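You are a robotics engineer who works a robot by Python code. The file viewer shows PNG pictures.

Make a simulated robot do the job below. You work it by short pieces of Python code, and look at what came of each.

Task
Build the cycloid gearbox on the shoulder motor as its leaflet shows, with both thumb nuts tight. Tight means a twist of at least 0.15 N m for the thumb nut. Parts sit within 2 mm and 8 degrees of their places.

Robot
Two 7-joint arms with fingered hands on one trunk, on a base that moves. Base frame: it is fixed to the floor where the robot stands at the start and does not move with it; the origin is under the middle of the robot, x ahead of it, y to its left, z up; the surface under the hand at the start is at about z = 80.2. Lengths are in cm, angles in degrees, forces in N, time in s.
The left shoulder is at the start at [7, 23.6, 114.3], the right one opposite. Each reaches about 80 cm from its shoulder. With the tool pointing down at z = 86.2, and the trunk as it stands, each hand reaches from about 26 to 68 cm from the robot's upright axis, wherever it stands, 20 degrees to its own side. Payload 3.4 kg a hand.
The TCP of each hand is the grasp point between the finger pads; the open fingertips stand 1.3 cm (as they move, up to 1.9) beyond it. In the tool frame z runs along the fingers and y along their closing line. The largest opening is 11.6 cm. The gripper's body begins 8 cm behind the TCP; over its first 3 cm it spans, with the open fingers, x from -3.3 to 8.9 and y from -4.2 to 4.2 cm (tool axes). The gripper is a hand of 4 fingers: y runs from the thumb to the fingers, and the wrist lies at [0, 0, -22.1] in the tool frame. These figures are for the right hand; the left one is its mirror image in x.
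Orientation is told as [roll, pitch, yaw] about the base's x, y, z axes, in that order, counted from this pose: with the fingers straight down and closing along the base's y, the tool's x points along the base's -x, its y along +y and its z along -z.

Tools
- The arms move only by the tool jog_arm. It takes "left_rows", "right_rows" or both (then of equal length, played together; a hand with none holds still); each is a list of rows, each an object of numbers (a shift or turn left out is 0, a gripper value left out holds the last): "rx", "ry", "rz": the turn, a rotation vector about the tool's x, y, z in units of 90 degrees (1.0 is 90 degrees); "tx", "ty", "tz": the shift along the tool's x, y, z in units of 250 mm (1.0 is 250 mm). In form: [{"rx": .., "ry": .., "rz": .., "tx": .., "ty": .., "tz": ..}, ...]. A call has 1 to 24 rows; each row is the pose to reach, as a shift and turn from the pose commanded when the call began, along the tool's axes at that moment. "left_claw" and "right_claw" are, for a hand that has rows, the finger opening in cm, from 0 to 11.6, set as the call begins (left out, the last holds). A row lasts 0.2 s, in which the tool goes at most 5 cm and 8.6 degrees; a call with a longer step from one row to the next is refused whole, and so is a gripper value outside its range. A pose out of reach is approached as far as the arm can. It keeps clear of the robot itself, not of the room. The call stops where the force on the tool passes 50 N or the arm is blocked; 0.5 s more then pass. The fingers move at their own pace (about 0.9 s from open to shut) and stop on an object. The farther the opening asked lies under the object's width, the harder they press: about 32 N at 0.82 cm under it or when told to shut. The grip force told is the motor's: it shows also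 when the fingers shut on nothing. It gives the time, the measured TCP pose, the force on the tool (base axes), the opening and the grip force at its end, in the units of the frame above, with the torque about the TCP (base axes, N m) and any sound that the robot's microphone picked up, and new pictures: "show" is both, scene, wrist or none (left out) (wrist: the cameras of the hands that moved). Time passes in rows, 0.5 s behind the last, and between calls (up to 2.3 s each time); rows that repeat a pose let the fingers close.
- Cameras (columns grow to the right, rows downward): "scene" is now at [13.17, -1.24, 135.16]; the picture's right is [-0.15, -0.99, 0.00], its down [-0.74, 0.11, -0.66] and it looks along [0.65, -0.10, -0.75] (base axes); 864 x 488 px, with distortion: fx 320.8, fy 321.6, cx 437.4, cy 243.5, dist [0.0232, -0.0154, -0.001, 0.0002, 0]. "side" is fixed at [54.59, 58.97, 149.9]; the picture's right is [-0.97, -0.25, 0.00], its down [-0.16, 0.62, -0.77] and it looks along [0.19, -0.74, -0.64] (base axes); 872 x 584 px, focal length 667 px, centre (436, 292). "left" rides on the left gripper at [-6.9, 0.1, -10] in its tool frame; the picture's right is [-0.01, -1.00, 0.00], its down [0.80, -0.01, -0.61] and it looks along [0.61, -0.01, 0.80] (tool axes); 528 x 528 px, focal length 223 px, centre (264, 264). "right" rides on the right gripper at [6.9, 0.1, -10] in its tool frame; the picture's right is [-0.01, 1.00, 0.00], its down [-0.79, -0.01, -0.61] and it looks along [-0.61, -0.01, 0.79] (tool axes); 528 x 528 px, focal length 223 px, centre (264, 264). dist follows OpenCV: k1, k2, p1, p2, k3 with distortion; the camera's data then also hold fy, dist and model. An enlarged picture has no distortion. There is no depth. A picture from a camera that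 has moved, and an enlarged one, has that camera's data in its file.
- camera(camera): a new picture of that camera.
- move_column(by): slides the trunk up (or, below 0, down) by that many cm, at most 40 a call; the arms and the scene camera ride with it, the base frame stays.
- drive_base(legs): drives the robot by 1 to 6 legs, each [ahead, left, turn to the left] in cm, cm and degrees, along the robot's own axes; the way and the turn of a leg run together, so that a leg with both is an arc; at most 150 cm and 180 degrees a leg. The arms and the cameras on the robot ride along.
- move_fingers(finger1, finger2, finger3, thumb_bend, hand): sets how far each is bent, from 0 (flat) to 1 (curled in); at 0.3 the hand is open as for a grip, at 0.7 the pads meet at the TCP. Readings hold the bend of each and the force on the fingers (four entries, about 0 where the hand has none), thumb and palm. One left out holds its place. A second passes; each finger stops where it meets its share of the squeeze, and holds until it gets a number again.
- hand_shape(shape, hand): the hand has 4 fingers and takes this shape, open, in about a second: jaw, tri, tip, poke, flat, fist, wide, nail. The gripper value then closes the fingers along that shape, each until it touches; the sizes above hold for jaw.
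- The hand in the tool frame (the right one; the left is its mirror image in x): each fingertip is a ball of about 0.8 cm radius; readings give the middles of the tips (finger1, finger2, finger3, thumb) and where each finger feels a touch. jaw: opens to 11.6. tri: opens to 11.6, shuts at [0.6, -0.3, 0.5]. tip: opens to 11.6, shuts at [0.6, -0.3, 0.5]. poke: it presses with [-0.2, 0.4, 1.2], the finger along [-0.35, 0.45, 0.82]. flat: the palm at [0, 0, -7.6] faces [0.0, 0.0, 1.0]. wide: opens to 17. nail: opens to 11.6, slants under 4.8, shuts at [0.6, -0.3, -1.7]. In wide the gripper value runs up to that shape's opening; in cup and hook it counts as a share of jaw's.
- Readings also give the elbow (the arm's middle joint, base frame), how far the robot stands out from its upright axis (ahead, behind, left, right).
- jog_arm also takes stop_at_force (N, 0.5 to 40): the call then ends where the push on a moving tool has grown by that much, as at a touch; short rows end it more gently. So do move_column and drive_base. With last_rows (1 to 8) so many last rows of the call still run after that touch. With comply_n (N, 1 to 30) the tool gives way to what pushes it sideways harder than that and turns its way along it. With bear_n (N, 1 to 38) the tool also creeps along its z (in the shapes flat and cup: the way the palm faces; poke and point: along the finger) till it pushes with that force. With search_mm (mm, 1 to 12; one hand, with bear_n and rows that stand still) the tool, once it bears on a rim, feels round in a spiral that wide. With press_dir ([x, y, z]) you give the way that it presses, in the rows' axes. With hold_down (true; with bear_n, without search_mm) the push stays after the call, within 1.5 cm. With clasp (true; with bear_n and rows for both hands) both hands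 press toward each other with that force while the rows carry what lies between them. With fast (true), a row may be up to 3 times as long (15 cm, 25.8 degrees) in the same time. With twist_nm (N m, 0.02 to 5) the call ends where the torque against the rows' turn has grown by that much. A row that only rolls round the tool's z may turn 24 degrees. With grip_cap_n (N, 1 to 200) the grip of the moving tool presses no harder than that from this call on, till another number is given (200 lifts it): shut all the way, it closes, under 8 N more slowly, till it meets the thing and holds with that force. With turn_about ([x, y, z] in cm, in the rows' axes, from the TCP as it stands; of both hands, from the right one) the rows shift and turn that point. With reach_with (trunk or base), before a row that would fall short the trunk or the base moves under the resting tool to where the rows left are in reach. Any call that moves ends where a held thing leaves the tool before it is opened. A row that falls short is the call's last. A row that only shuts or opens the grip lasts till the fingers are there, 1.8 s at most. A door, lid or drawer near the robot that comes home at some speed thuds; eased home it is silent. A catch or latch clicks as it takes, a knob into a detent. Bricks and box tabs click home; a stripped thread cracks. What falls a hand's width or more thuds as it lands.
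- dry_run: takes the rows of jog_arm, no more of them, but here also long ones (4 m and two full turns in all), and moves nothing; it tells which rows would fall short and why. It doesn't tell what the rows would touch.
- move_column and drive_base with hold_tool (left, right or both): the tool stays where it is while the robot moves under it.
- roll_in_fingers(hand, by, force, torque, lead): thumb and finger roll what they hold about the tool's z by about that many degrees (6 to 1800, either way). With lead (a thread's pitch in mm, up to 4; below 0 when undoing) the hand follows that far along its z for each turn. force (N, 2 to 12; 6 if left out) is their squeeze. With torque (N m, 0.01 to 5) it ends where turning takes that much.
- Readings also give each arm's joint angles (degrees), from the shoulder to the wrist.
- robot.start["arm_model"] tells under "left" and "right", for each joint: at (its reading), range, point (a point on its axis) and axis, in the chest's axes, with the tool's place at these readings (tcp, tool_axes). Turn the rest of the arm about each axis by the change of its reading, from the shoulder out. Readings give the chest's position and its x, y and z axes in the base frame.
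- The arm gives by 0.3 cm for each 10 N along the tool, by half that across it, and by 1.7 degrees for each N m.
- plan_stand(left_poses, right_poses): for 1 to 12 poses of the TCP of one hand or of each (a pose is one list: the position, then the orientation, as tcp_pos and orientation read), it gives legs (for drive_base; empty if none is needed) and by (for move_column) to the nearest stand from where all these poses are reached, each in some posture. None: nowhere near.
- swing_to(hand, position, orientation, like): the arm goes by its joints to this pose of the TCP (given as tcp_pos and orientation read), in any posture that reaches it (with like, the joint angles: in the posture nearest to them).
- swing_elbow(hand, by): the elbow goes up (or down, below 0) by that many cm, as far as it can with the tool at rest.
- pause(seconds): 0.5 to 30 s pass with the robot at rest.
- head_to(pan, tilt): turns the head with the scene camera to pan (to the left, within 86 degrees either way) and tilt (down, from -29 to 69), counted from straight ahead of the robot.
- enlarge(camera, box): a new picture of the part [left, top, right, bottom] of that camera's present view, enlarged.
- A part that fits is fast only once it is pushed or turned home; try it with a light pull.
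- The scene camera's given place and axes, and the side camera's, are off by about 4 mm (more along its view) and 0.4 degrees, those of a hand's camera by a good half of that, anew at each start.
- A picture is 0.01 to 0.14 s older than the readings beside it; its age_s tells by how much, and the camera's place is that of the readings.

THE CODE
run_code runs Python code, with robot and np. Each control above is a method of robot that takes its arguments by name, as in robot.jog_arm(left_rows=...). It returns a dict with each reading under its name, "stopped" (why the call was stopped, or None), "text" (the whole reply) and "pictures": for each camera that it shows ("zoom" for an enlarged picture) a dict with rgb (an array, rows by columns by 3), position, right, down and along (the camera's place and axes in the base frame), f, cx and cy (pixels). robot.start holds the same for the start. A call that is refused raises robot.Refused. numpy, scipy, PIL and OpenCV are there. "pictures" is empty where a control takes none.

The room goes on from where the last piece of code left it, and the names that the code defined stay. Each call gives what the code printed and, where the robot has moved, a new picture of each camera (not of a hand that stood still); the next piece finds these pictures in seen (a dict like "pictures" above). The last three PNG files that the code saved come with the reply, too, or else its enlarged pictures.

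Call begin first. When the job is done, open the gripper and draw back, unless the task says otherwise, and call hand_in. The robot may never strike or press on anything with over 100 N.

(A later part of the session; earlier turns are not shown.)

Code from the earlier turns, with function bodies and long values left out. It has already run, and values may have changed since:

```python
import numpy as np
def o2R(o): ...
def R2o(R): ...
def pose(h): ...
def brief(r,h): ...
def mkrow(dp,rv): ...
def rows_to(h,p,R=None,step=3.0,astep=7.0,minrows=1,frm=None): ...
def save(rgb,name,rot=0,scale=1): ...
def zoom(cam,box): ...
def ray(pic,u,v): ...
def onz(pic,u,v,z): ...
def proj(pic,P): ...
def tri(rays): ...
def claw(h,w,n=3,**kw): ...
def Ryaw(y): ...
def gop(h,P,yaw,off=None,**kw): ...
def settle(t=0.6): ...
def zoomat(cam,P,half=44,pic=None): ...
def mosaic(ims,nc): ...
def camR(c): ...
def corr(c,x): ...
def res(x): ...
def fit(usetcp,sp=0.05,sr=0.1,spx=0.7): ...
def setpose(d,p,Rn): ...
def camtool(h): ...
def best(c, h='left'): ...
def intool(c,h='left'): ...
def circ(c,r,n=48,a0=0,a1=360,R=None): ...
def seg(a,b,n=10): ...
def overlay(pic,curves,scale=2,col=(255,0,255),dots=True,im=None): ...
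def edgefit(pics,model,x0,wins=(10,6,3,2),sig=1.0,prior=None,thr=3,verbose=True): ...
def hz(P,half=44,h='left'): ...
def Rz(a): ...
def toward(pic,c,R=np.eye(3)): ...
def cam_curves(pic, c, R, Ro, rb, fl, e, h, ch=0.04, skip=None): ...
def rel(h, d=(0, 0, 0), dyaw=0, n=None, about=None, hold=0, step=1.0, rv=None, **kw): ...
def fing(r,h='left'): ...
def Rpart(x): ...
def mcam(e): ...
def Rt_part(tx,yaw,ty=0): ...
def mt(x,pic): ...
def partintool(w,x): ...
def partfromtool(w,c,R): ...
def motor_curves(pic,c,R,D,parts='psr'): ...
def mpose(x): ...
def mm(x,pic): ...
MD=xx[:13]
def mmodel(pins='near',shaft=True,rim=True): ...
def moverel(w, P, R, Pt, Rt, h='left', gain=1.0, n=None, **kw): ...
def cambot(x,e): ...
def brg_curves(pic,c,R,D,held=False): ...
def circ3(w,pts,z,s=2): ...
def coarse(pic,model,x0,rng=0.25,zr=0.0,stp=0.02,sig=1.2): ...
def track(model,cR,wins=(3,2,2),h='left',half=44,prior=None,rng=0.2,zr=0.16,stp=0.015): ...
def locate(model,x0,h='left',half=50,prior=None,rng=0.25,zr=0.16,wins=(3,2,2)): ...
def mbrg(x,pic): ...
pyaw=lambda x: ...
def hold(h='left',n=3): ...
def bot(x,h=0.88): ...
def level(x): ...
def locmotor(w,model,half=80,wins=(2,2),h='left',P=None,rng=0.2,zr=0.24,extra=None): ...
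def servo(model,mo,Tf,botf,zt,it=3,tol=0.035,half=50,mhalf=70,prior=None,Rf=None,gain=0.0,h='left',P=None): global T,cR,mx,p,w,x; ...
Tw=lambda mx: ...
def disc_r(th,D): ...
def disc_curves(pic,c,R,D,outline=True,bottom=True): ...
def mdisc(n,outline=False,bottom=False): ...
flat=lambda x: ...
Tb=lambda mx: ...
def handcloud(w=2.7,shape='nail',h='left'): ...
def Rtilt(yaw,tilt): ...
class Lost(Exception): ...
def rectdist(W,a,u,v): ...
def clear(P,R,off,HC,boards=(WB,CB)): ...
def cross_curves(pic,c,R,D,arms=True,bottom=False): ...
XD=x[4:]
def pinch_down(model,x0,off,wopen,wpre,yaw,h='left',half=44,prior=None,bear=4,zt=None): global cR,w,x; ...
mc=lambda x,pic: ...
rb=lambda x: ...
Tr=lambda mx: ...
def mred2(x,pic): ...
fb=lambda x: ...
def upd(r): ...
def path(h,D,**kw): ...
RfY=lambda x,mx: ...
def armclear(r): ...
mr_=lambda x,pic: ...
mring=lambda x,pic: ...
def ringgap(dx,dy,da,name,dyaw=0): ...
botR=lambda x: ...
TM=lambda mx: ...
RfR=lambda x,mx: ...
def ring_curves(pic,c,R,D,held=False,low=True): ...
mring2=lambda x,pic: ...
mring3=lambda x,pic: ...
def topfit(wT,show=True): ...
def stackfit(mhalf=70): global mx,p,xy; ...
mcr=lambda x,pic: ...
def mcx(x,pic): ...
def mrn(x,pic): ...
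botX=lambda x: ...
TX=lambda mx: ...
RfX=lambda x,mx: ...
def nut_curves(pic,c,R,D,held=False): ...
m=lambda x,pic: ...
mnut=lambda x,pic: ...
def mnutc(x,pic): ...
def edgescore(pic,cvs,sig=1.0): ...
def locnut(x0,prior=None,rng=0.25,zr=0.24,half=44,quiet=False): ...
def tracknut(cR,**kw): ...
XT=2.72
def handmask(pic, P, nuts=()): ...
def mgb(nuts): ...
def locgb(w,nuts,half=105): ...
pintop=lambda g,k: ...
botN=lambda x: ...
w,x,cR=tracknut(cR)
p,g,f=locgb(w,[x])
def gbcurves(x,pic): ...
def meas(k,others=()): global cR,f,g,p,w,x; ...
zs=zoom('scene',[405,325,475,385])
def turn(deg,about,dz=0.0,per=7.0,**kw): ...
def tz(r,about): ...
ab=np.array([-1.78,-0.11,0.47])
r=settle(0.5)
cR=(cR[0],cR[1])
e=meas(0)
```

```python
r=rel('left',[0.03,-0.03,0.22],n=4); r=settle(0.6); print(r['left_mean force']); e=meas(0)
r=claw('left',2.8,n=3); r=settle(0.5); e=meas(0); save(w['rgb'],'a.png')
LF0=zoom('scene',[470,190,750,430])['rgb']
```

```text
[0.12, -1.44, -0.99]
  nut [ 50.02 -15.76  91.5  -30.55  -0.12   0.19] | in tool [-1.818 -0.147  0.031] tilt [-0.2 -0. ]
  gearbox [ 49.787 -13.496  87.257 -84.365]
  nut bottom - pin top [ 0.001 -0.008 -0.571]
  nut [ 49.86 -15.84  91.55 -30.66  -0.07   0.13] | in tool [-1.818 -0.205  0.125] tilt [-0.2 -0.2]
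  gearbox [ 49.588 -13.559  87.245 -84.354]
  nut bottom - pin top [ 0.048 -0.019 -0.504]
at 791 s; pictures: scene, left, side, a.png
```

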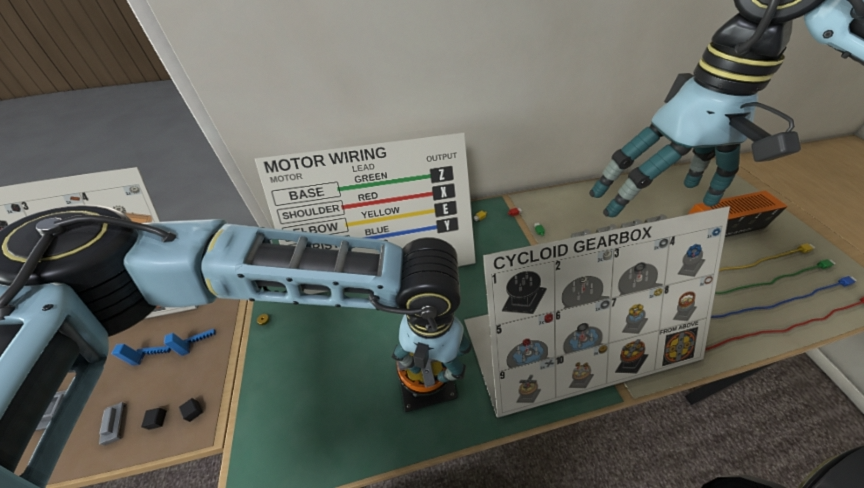

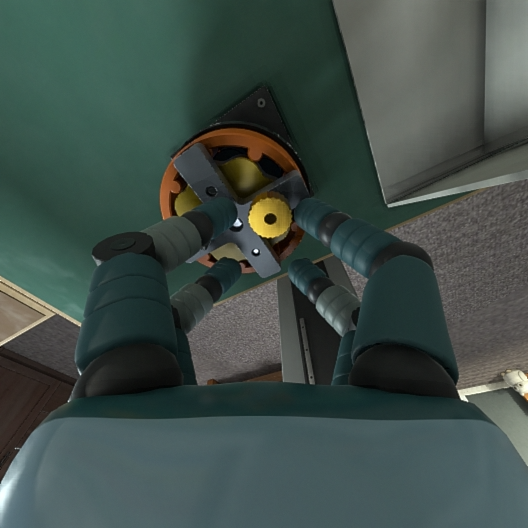

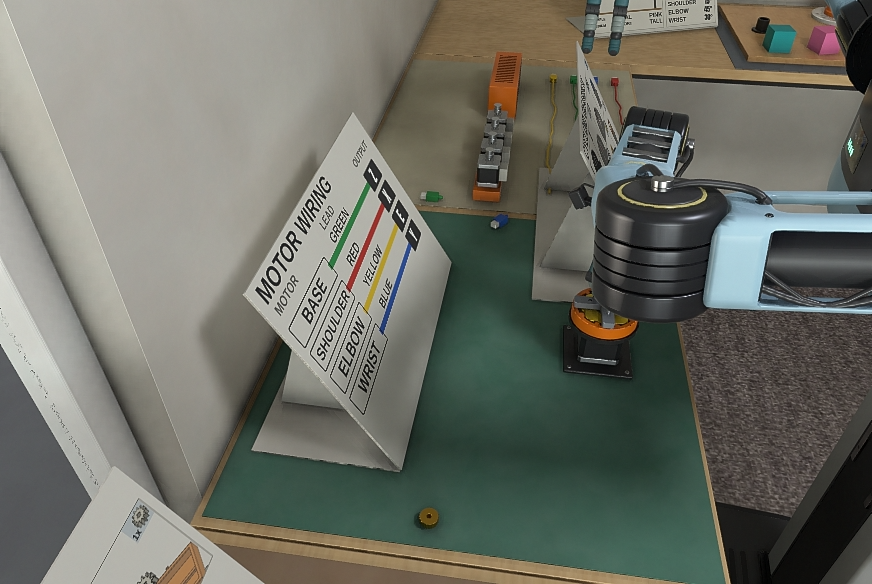

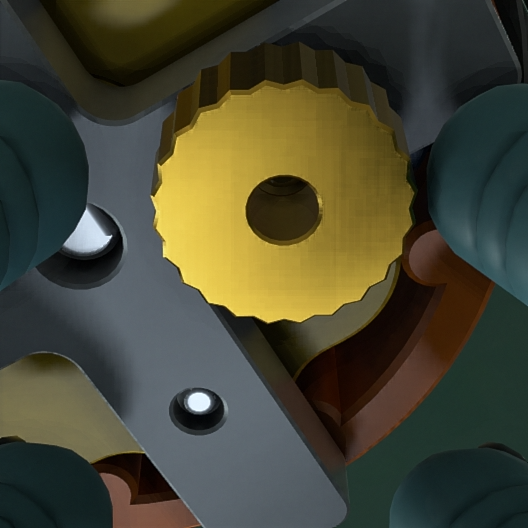

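```python
PG=np.array([-1.86,-0.03,0.10])
def centre(tol=0.06,it=2):
    global w,x,cR
    for k in range(it+1):
        w,x,cR=tracknut(cR,prior=flat,quiet=True); d=cR[0]-PG
        if (np.hypot(*d[:2])<tol and abs(d[2])<0.1) or k==it: break
        rel('left',w['tR']@d*(1.0 if k==0 and np.linalg.norm(d)>0.15 else 0.7),n=1); settle(0.5)
    print('  nut',x.round(2),'in tool',cR[0].round(3))
r=claw('left',3.1,n=2); centre()
ims=[]
for d_ in (55,55,60):
    r=turn(d_,cR[0],per=5,stop_at_force=2.5); brief(r,'left'); ims.append(zoom('scene',[400,250,540,400])['rgb'][:,:])
    if r['stopped']: break
r=settle(0.5); print(r['left_joint angles'])
save(np.vstack(ims),'b.png'); e=meas(0)
LF1=zoom('scene',[470,190,750,430])['rgb']
```

```text
nut [ 49.89 -15.91  91.49 -30.57  -0.04   0.07] in tool [-1.889  0.016  0.051]
t 796.8 left pos [48.35, -16.88, 91.65] ori [-0.3, 0.0, 30.3] F [-0.1, 0.1, 0.5] T [0.02, -0.02, 0.0] w 3.12 gf 0.0 stopped None
t 799.6 left pos [49.88, -17.81, 91.77] ori [-0.2, -0.4, 85.2] F [-1.2, -0.5, 0.0] T [0.01, -0.03, 0.01] w 3.12 gf 0.0 stopped None
t 802.5 left pos [51.47, -16.92, 91.61] ori [0.0, -0.2, 145.3] F [0.0, -0.5, -0.1] T [0.0, 0.0, 0.01] w 3.12 gf 0.0 stopped None
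[77.4, 8.9, -92.5, 98.6, -102.9, 87.6, 144.8]
  nut [ 49.79 -15.82  91.57 134.45  -0.11  -0.22] | in tool [-2.019  0.056  0.074] tilt [-0.5  0. ]
  gearbox [ 49.591 -13.577  87.13  -83.903]
  nut bottom - pin top [-0.038  0.012 -0.368]
at 803 s; pictures: scene, left, side, b.png
```

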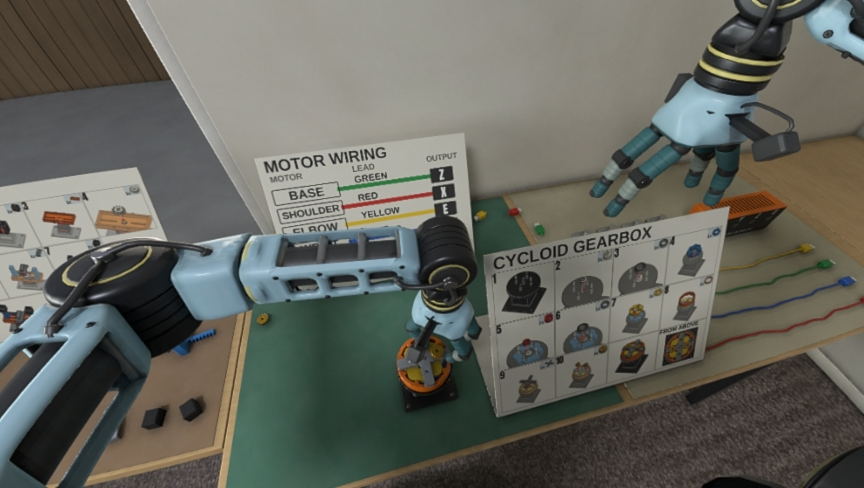

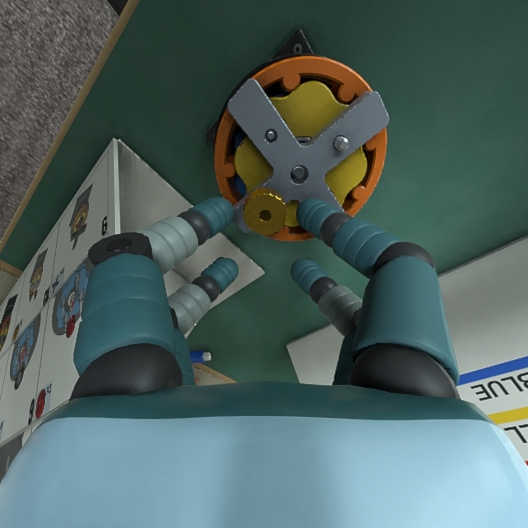

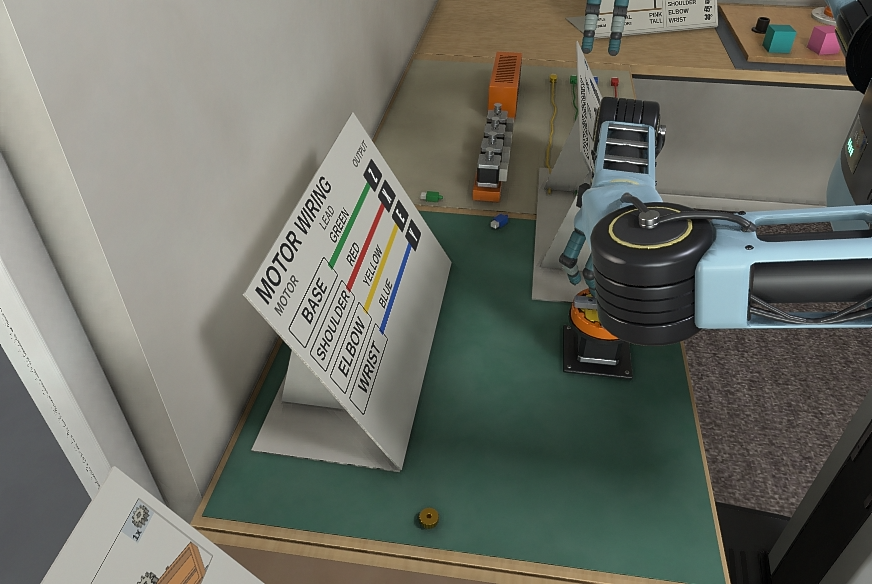

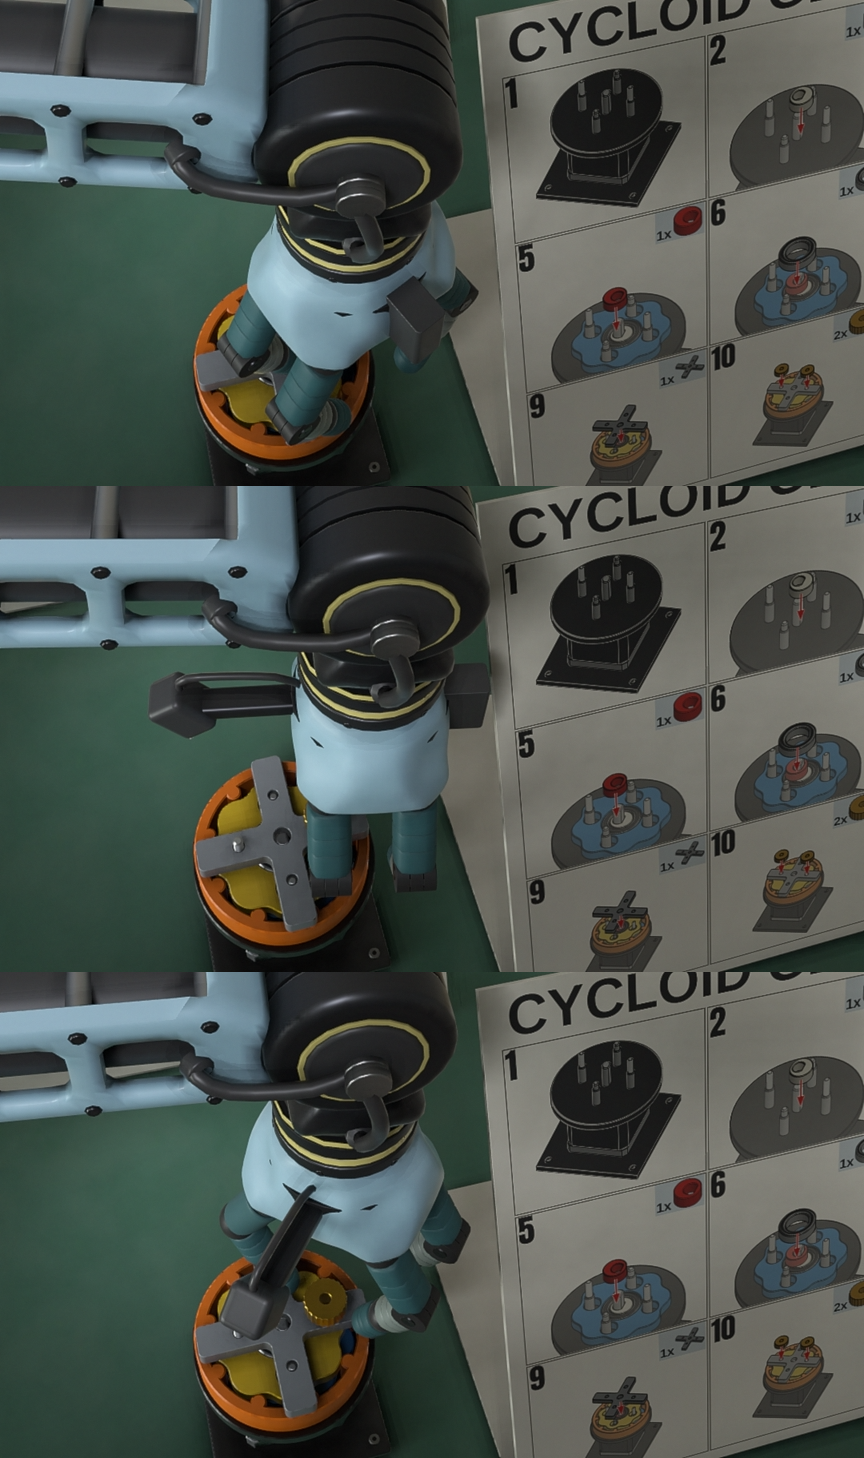

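```python
def phase(cR): 
    R=cR[1]; return np.degrees(np.arctan2(R[1,0],R[0,0]))
def stroke(k,deg,cap=5,tw=0.1,others=(),back=True,per=7.5):
    global w,x,cR,r
    centre()
    r=claw('left',0,n=6,grip_cap_n=cap)
    w,x,cR=tracknut(cR,prior=flat,quiet=True); ph0=phase(cR); y0=r['left_orientation'][2]
    ab=np.array([cR[0][0],cR[0][1],0.47])
    r=turn(-deg,ab,dz=-0.085*deg/360,per=per,twist_nm=tw); st=r['stopped']; t_=tz(r,ab); y1=r['left_orientation'][2]
    w,x,cR=tracknut(cR,prior=flat,quiet=True); done=(y0-y1)%360
    print(' turned',round(done,1),'stop',st,'Tz',t_,'F',r['left_wrist_force'],'ff',r['left_finger forces'],'slip',round(phase(cR)-ph0,1),'in tool',cR[0].round(2))
    if st or not back: return st,done
    r=claw('left',3.1,n=3); r=turn(done,np.array([cR[0][0],cR[0][1],0.47]),per=7.5,stop_at_force=4)
    if r['stopped']: print('return stopped',r['stopped']); return 'ret',done
    r=settle(0.5); meas(k,others); return None,done
tot=100
for i in range(2):
    st,dn=stroke(0,170); tot+=dn; print('total',tot)
    if st: break
overlay(p,f(g,p)+mnut(x,p),scale=1).save('o.png')
```

```text
nut [ 49.75 -15.84  91.59 134.45  -0.    -0.06] in tool [-1.851  0.019  0.065]
 turned 169.7 stop None Tz 0.003 F [1.4, 1.0, 0.2] ff [3.3, 0.0, 0.0, 0.1, 2.6, 0.1] slip 3.2 in tool [-2.02  0.11  0.11]
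  nut [ 49.78 -15.85  91.53 126.63  -0.01  -0.22] | in tool [-2.136  0.139 -0.027] tilt [-0.2  0.2]
  gearbox [ 49.585 -13.608  87.132 -83.996]
  nut bottom - pin top [-0.033  0.013 -0.407]
total 269.7
  nut [ 49.81 -15.8   91.53 126.66  -0.02  -0.24] in tool [-1.856  0.017  0.151]
 turned 169.5 stop None Tz 0.037 F [2.8, 0.7, 0.6] ff [5.3, 0.0, 0.1, 0.0, 4.3, 0.0] slip -1.7 in tool [-1.93  0.14  0.18]
  nut [ 49.84 -15.86  91.5  123.74  -0.01  -0.33] | in tool [-2.104  0.185  0.198] tilt [-0.1 -0.1]
  gearbox [ 49.641 -13.619  87.12  -83.905]
  nut bottom - pin top [-0.034  0.015 -0.432]
total 439.2
at 834 s; pictures: scene, side, o.png
```

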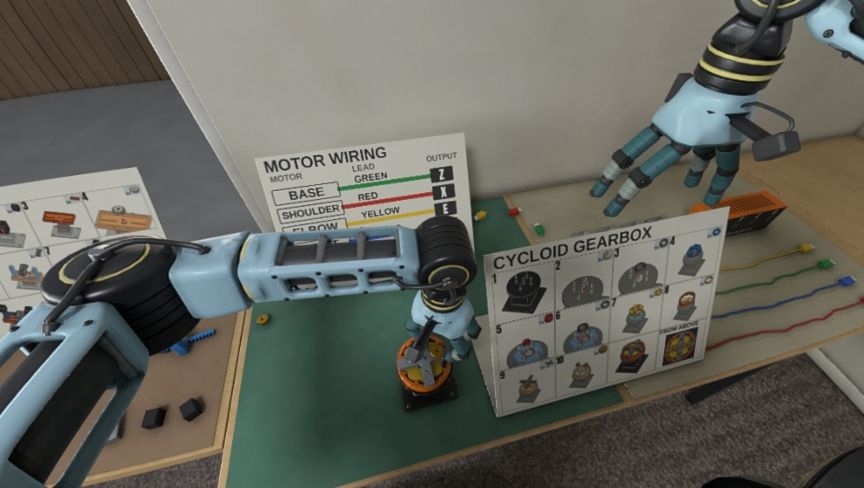

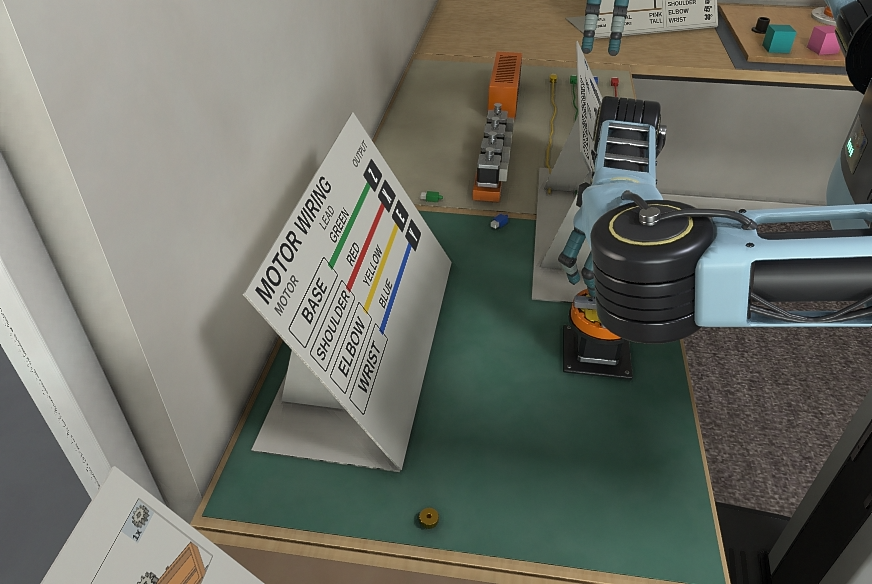

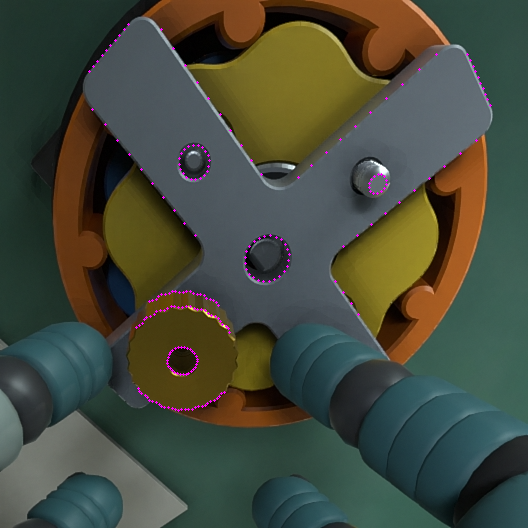

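```python
PG=np.array([-1.90,0.0,0.10]); AB=np.array([0.07,-0.03,0])
def abt(): return np.array([cR[0][0],cR[0][1],0.47])+AB
def stroke(k,deg,cap=5,tw=0.1,others=(),back=True,per=7.5):
    global w,x,cR,r
    centre()
    r=claw('left',0,n=6,grip_cap_n=cap)
    w,x,cR=tracknut(cR,prior=flat,quiet=True); ph0=phase(cR); y0=r['left_orientation'][2]
    ab=abt()
    r=turn(-deg,ab,dz=-0.08*deg/360,per=per,twist_nm=tw); st=r['stopped']; t_=tz(r,ab); y1=r['left_orientation'][2]
    w,x,cR=tracknut(cR,prior=flat,quiet=True); done=(y0-y1+10)%360-10
    print(' turned',round(done,1),'stop',st,'Tz',t_,'F',r['left_wrist_force'],'ff',r['left_finger forces'],'slip',round(phase(cR)-ph0,1),'in tool',cR[0].round(2))
    if st or not back: return st,done
    r=claw('left',3.1,n=3); r=turn(deg,abt(),per=7.5,stop_at_force=4)
    if r['stopped']: print('return stopped',r['stopped']); return 'ret',done
    r=settle(0.5); meas(k,others); return None,done
for i in range(5):
    st,dn=stroke(0,170); tot+=dn; print('total',tot)
    if st: break
overlay(p,f(g,p)+mnut(x,p),scale=1).save('o.png')
```

```text
nut [ 49.76 -15.84  91.51 123.67  -0.07  -0.11] in tool [-1.889 -0.026  0.048]
 turned 170.0 stop None Tz -0.004 F [1.7, -2.5, 0.5] ff [3.4, 0.1, 0.0, 0.0, 5.2, 0.0] slip 0.1 in tool [-1.91 -0.07  0.12]
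  nut [ 49.81 -15.86  91.49 118.64  -0.02  -0.09] | in tool [-1.928 -0.083  0.08 ] tilt [0.2 0.5]
  gearbox [ 49.614 -13.614  87.164 -83.916]
  nut bottom - pin top [-0.037  0.016 -0.484]
total 609.2
  nut [ 49.87 -15.75  91.46 118.6   -0.1   -0.08] in tool [-1.891  0.024  0.032]
 turned 169.8 stop None Tz 0.049 F [1.2, 0.1, 0.1] ff [2.6, 0.1, 0.0, 0.0, 2.3, 0.0] slip -7.2 in tool [-1.95  0.09  0.14]
  nut [ 49.88 -15.75  91.45 121.04   0.05  -0.34] | in tool [-2.025  0.082  0.11 ] tilt [ 0.  -0.2]
  gearbox [ 49.68  -13.507  87.149 -83.943]
  nut bottom - pin top [-0.036  0.015 -0.509]
total 779.0
  nut [ 49.72 -15.87  91.38 120.97  -0.03  -0.15] in tool [-1.853  0.042  0.119]
 turned 169.6 stop None Tz 0.054 F [-1.9, 0.0, -0.4] ff [2.5, 0.0, 0.0, 0.0, 2.4, 0.0] slip -3.1 in tool [-1.82  0.07  0.16]
  nut [ 49.85 -15.86  91.43 119.54  -0.1   -0.28] | in tool [-1.818 -0.013  0.043] tilt [ 0.3 -0.2]
  gearbox [ 49.652 -13.618  87.161 -83.903]
  nut bottom - pin top [-0.035  0.014 -0.544]
total 948.6
  nut [ 49.75 -15.87  91.27 119.38  -0.09  -0.06] in tool [-1.966 -0.009  0.137]
 turned 169.9 stop None Tz 0.004 F [1.6, 0.7, 0.4] ff [4.3, 0.0, 0.0, 0.0, 3.4, 0.0] slip 0.2 in tool [-1.99  0.03  0.16]
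  nut [ 49.8  -15.82  91.31 114.58  -0.09  -0.28] | in tool [-1.977  0.096  0.131] tilt [0.3 0.2]
  gearbox [ 49.604 -13.58   87.074 -83.911]
  nut bottom - pin top [-0.034  0.014 -0.574]
total 1118.5
  nut [ 49.73 -15.87  91.48 114.58  -0.02  -0.06] in tool [-1.941 -0.016  0.177]
 turned 169.7 stop None Tz 0.048 F [-0.2, 0.2, 0.8] ff [4.6, 0.0, 0.1, 0.0, 5.3, 0.1] slip -0.2 in tool [-1.95 -0.02  0.12]
  nut [ 49.75 -15.81  91.29 110.08  -0.1   -0.23] | in tool [-1.89  -0.097  0.122] tilt [0.1 0.8]
  gearbox [ 49.553 -13.57   87.097 -83.955]
  nut bottom - pin top [-0.033  0.015 -0.616]
total 1288.2
at 912 s; pictures: scene, left, side, o.png
```

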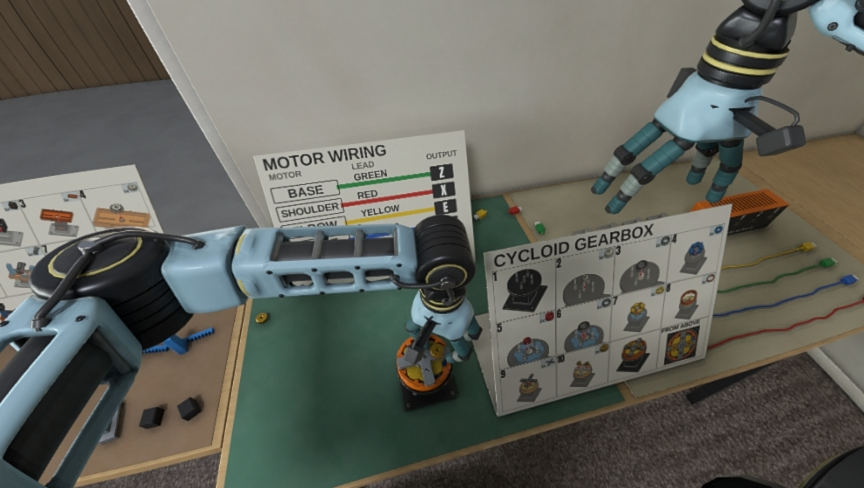

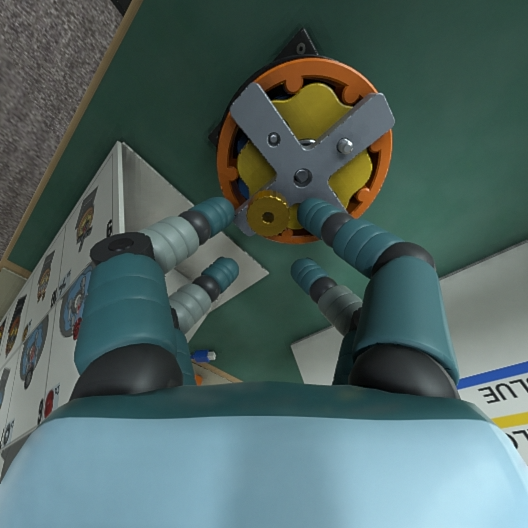

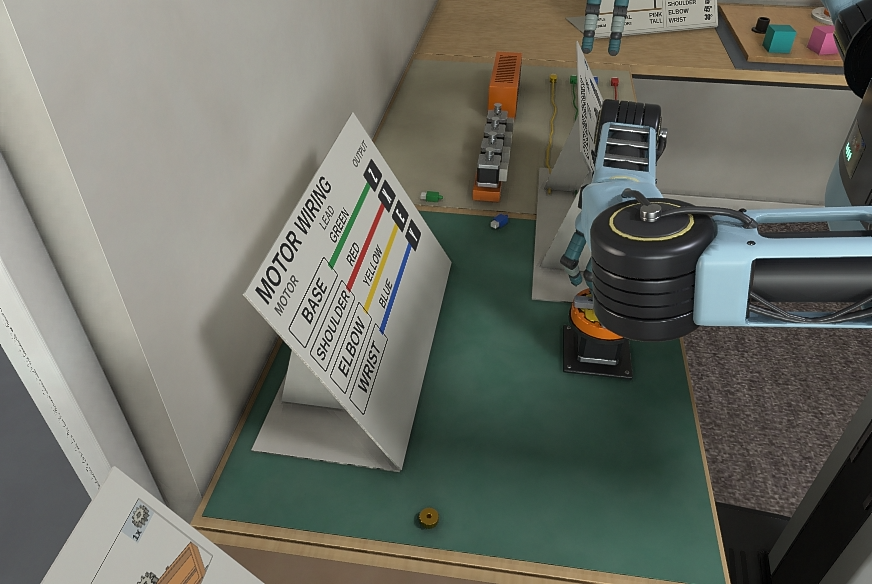

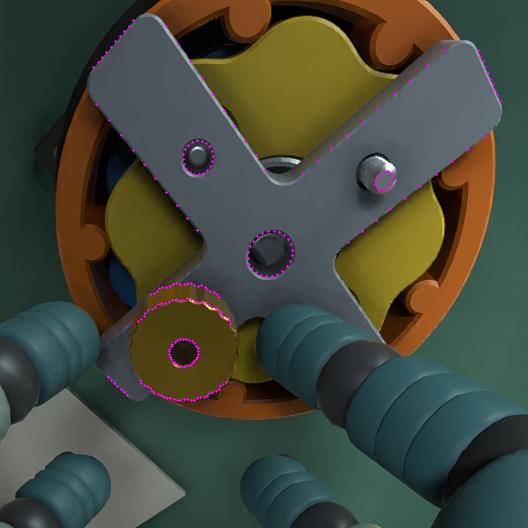

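```python
PG=np.array([-1.90,0.0,0.2])
for i in range(5):
    st,dn=stroke(0,170,cap=6,tw=0.09); tot+=dn; print('total',tot)
    if st: break
save(w['rgb'],'a.png')
```

```text
nut [ 49.74 -15.82  91.41 110.05   0.01  -0.27] in tool [-1.916 -0.024  0.17 ]
 turned 169.9 stop None Tz -0.001 F [0.6, 0.4, 0.2] ff [5.7, 0.1, 0.1, 0.0, 5.5, 0.0] slip 6.1 in tool [-1.95 -0.03  0.17]
  nut [ 49.81 -15.84  91.29  98.91  -0.07  -0.26] | in tool [-2.045  0.024  0.098] tilt [-0.4  0.9]
  gearbox [ 49.611 -13.6    87.13  -83.992]
  nut bottom - pin top [-0.036  0.014 -0.654]
total 1458.1000000000001
  nut [ 49.8  -15.84  91.31  98.97  -0.12  -0.03] in tool [-1.88  -0.044  0.236]
 turned 169.5 stop None Tz 0.073 F [0.5, 0.2, 0.6] ff [3.6, 0.0, 0.1, 0.0, 3.5, 0.0] slip 4.9 in tool [-2.03 -0.08  0.27]
  nut [ 49.83 -15.88  91.33  89.68   0.03  -0.16] | in tool [-2.12  -0.063  0.287] tilt [0.  1.2]
  gearbox [ 49.635 -13.641  87.184 -83.976]
  nut bottom - pin top [-0.036  0.017 -0.667]
total 1627.6000000000001
  nut [ 49.77 -15.85  91.21  89.76  -0.09  -0.18] in tool [-1.856  0.038  0.131]
 turned 169.9 stop None Tz 0.067 F [3.4, -0.2, 1.3] ff [5.4, 0.1, 0.0, 0.0, 5.1, 0.0] slip 1.5 in tool [-1.73 -0.03  0.13]
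  nut [ 49.78 -15.84  91.33  84.    -0.05  -0.1 ] | in tool [-1.676 -0.053  0.136] tilt [-0.1  1.6]
  gearbox [ 49.574 -13.604  87.187 -84.01 ]
  nut bottom - pin top [-0.034  0.018 -0.666]
total 1797.5
  nut [ 49.87 -15.9   91.26  83.89  -0.03  -0.11] in tool [-1.911 -0.034  0.218]
 turned 121.5 stop stopped in row 18 (left hand): the torque grew by the amount asked; the commanded pose is now the measured one Tz 0.048 F [1.5, 0.7, 0.5] ff [5.4, 0.0, 0.0, 0.1, 5.4, 0.0] slip -3.1 in tool [-1.83 -0.03  0.09]
total 1919.0
at 970 s; pictures: scene, left, side, a.png
```

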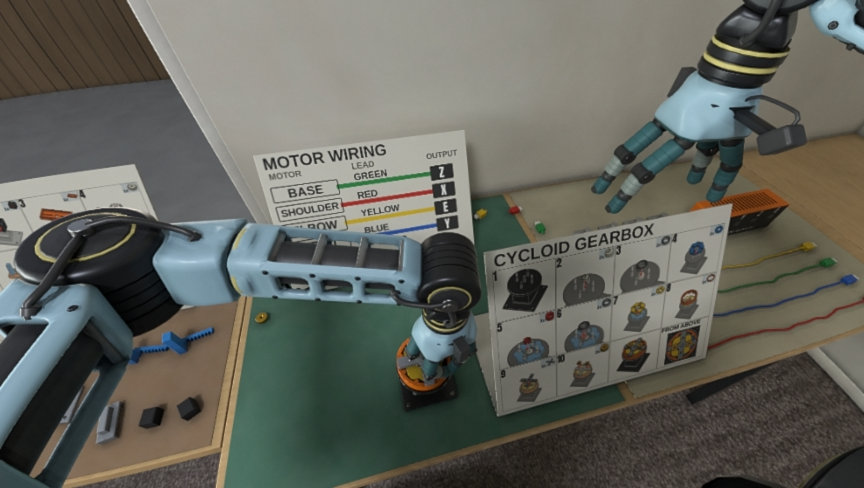

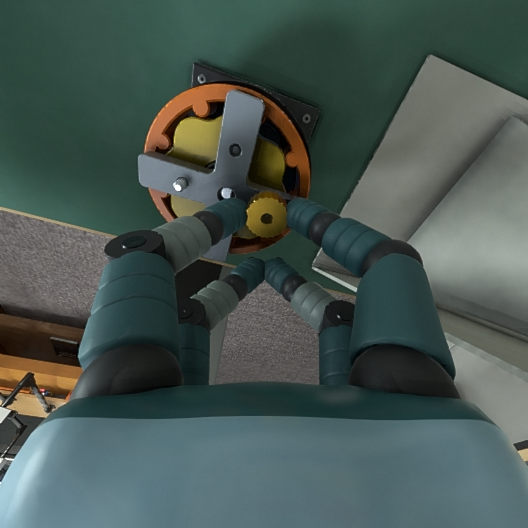

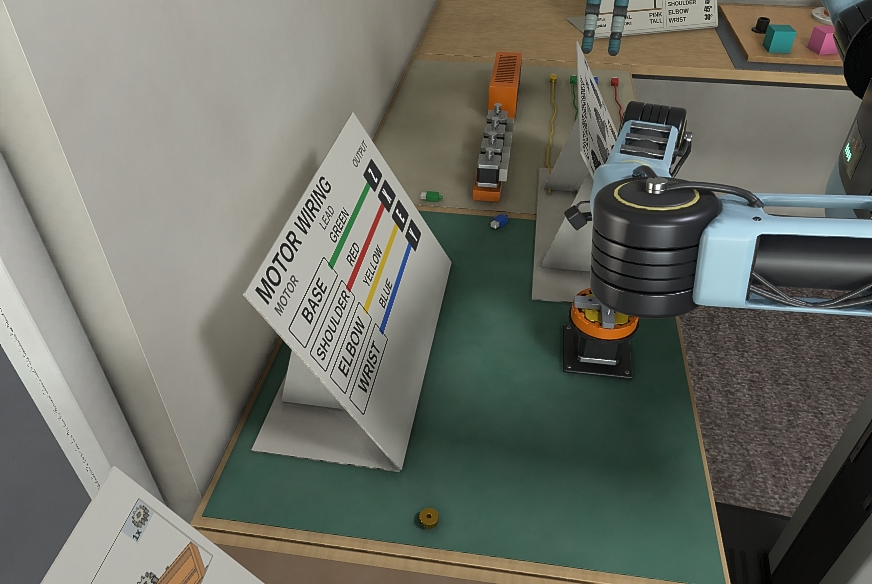

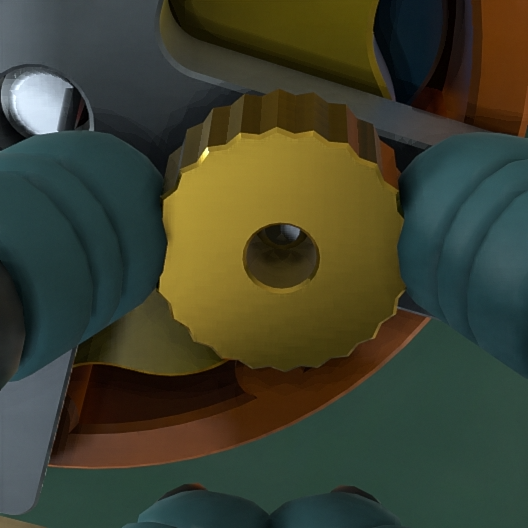

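```python
r=claw('left',3.1,n=3); y=r['left_orientation'][2]; r=turn(122-y,abt(),per=7.5,stop_at_force=4); r=settle(0.5); meas(0)
PG=np.array([-1.90,0.0,0.03]); centre(tol=0.04,it=3)
def reads(n=4):
    global r
    T=[];F=[]
    for i in range(n):
        r=upd(robot.pause(seconds=0.5)); T.append(r['left_torque']); F.append(r['left_mean force'])
    T=np.mean(T,0); F=np.mean(F,0); p_,R_=pose('left'); a=R_@abt()/100
    return T[2]-np.cross(a,F)[2],F,T
print('free',reads(4))
r=claw('left',0,n=7,grip_cap_n=14); fing(r)
w,x,cR=tracknut(cR,prior=flat); print('gripped',reads(3)); save(w['rgb'],'a.png')
```

```text
nut [ 49.86 -15.88  91.23  70.89   0.07  -0.31] | in tool [-1.814 -0.053  0.176] tilt [0.1 1.8]
  gearbox [ 49.644 -13.651  87.119 -83.874]
  nut bottom - pin top [-0.017  0.027 -0.697]
  nut [ 49.81 -15.89  91.26  70.69  -0.01  -0.03] in tool [-1.885  0.001  0.116]
free (np.float64(0.004341616401630104), array([-1.16  , -0.2875,  5.3925]), array([ 0.175, -0.035,  0.025]))
 w 1.11 gf 14.2 ff [12.2, 0.1, 0.1, 0.0, 14.0, 0.1] tips [[-1.93, 1.62, 0.36], [1.88, 0.52, 0.35], [1.86, -0.46, 0.43], [-1.79, -1.51, 0.4]] touch [[-1.91, 1.12, 0.4], None, None, [-1.83, -1.06, 0.39]]
  nut [ 49.79 -15.77  91.27  70.66  -0.06  -0.05] | in tool [-1.915  0.087 -0.187] tilt [0.3 1.6]
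gripped (np.float64(0.016662870824001322), array([1.63333333, 1.45666667, 0.13333333]), array([-0.02666667, -0.03      , -0.02333333]))
at 984 s; pictures: scene, left, side, a.png
```

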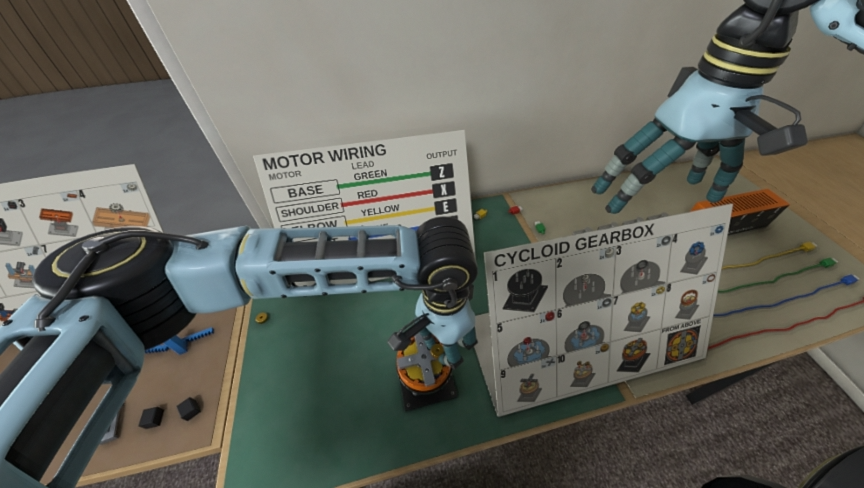

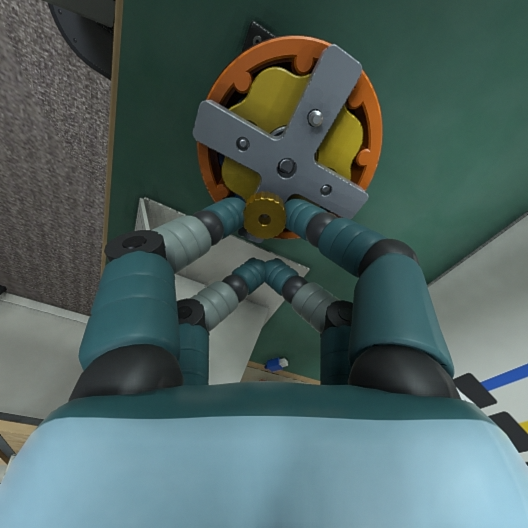

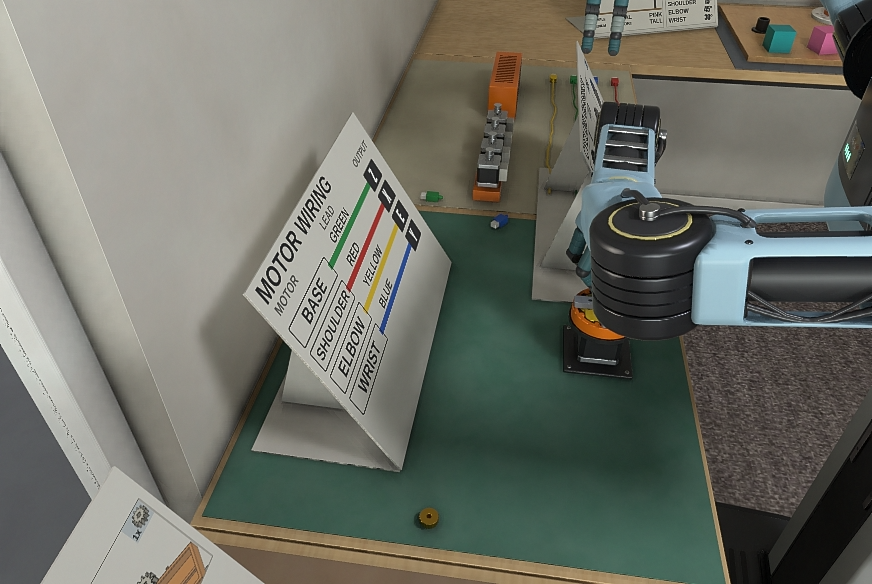

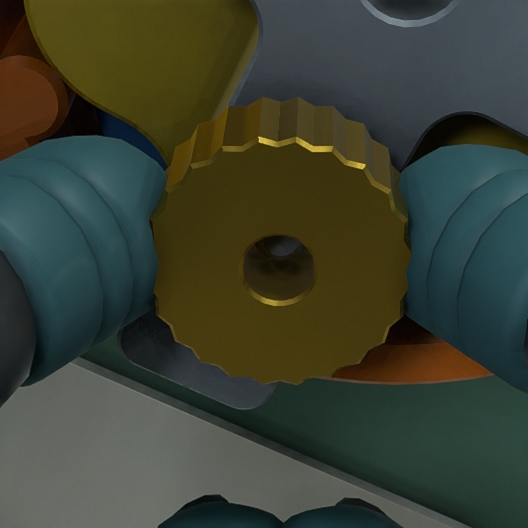

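```python
print(r['left_orientation'])
def steps(n,step=4,lim=0.2,nr=2):
    global r,w,x,cR
    for i in range(n):
        r=turn(-step,abt(),per=2.0); t0=tz(r,abt()); t,F,T=reads(nr)
        w,x,cR=tracknut(cR,prior=flat,quiet=True)
        print('yaw',r['left_orientation'][2],'Tz',t0,round(t,3),'F',F.round(1),'nut phase',round(x[3],1),'in tool',cR[0].round(2),'ff',r['left_finger forces'][0],r['left_finger forces'][4],'w',r['left_grip_width'])
        if (t0+nr*t)/(nr+1)>lim: break
steps(8); save(w['rgb'],'a.png')
```

```text
[1.6, 0.4, 122.2]
yaw 118.2 Tz 0.056 0.064 F [ 0.1  2.4 -0.3] nut phase 70.0 in tool [-1.96  0.09 -0.18] ff 12.7 14.0 w 1.11
yaw 114.4 Tz 0.081 0.118 F [0.5 1.8 0. ] nut phase 67.8 in tool [-1.95  0.09 -0.18] ff 13.5 14.5 w 1.11
yaw 110.2 Tz 0.103 0.121 F [-0.4  1.  -0. ] nut phase 65.1 in tool [-1.97  0.07 -0.17] ff 14.1 13.7 w 1.15
yaw 106.5 Tz 0.109 0.115 F [-0.4  2.8 -0. ] nut phase 61.2 in tool [-1.98  0.08 -0.17] ff 13.6 14.5 w 1.04
yaw 102.1 Tz 0.127 0.139 F [ 1.6  2.1 -0.1] nut phase 57.0 in tool [-1.97  0.06 -0.16] ff 13.1 15.3 w 1.04
yaw 98.2 Tz 0.127 0.08 F [0.6 2.4 0.2] nut phase 52.9 in tool [-1.96  0.07 -0.17] ff 13.5 14.8 w 1.04
yaw 94.3 Tz 0.101 0.111 F [ 2.2  1.9 -0.3] nut phase 49.2 in tool [-1.96  0.06 -0.17] ff 12.9 15.4 w 1.04
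yaw 90.5 Tz 0.127 0.146 F [0.8 2.2 0.2] nut phase 45.8 in tool [-1.97  0.08 -0.17] ff 13.7 14.8 w 1.03
at 1000 s; pictures: scene, left, side, a.png
```

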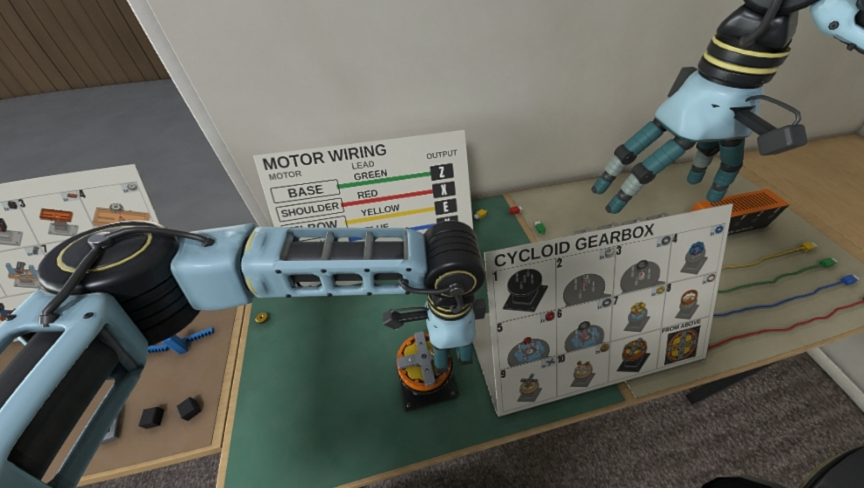

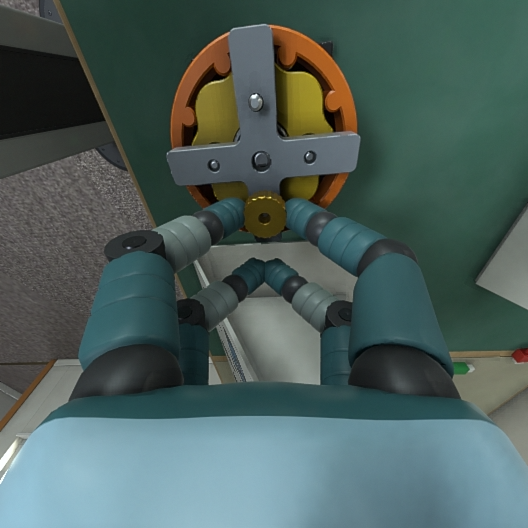

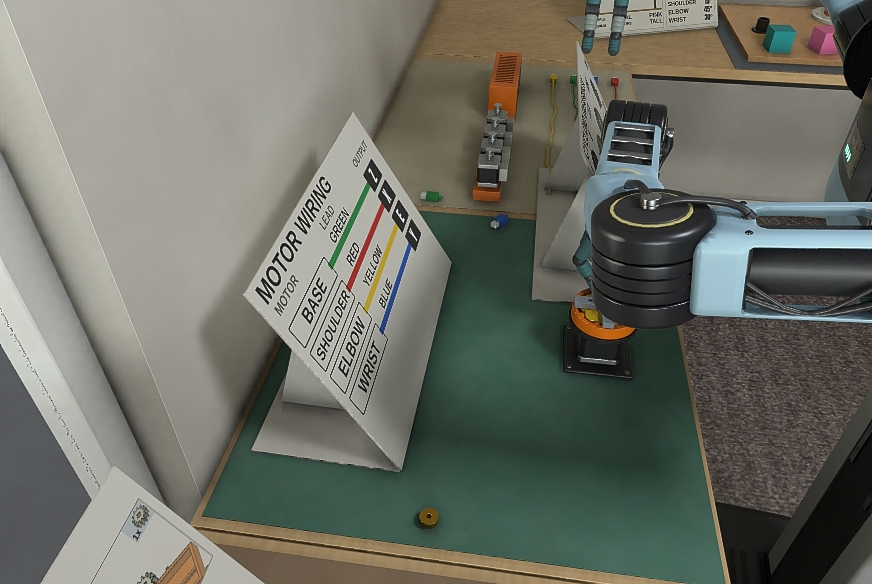

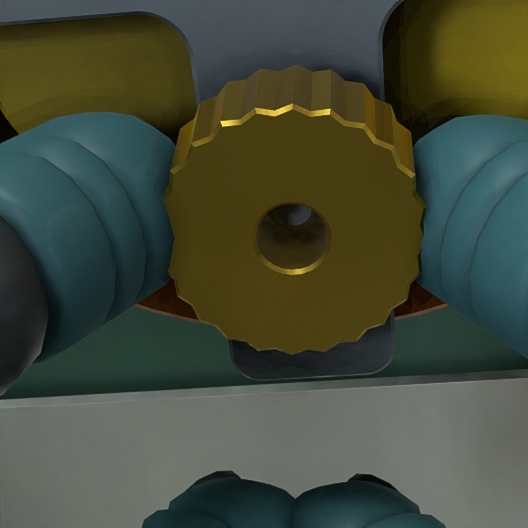

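```python
steps(5,nr=3); save(w['rgb'],'a.png')
```

```text
yaw 86.4 Tz 0.161 0.148 F [ 2.1  2.6 -0.1] nut phase 42.3 in tool [-1.98  0.07 -0.17] ff 13.1 15.5 w 1.03
yaw 82.3 Tz 0.153 0.148 F [2.1 2.3 0.1] nut phase 38.9 in tool [-1.98  0.07 -0.17] ff 13.4 15.8 w 1.04
yaw 78.0 Tz -0.01 0.044 F [ 2.1 -3.   0.1] nut phase 39.3 in tool [-2.15  0.06 -0.17] ff 12.1 14.2 w 1.11
yaw 74.0 Tz 0.102 0.088 F [ 0.3 -3.5 -0. ] nut phase 39.3 in tool [-2.2   0.07 -0.16] ff 12.8 12.7 w 1.11
yaw 70.4 Tz 0.083 0.123 F [ 0.5 -4.9 -0. ] nut phase 39.2 in tool [-2.19  0.06 -0.14] ff 13.4 14.1 w 1.11
at 1012 s; pictures: scene, left, side, a.png
```

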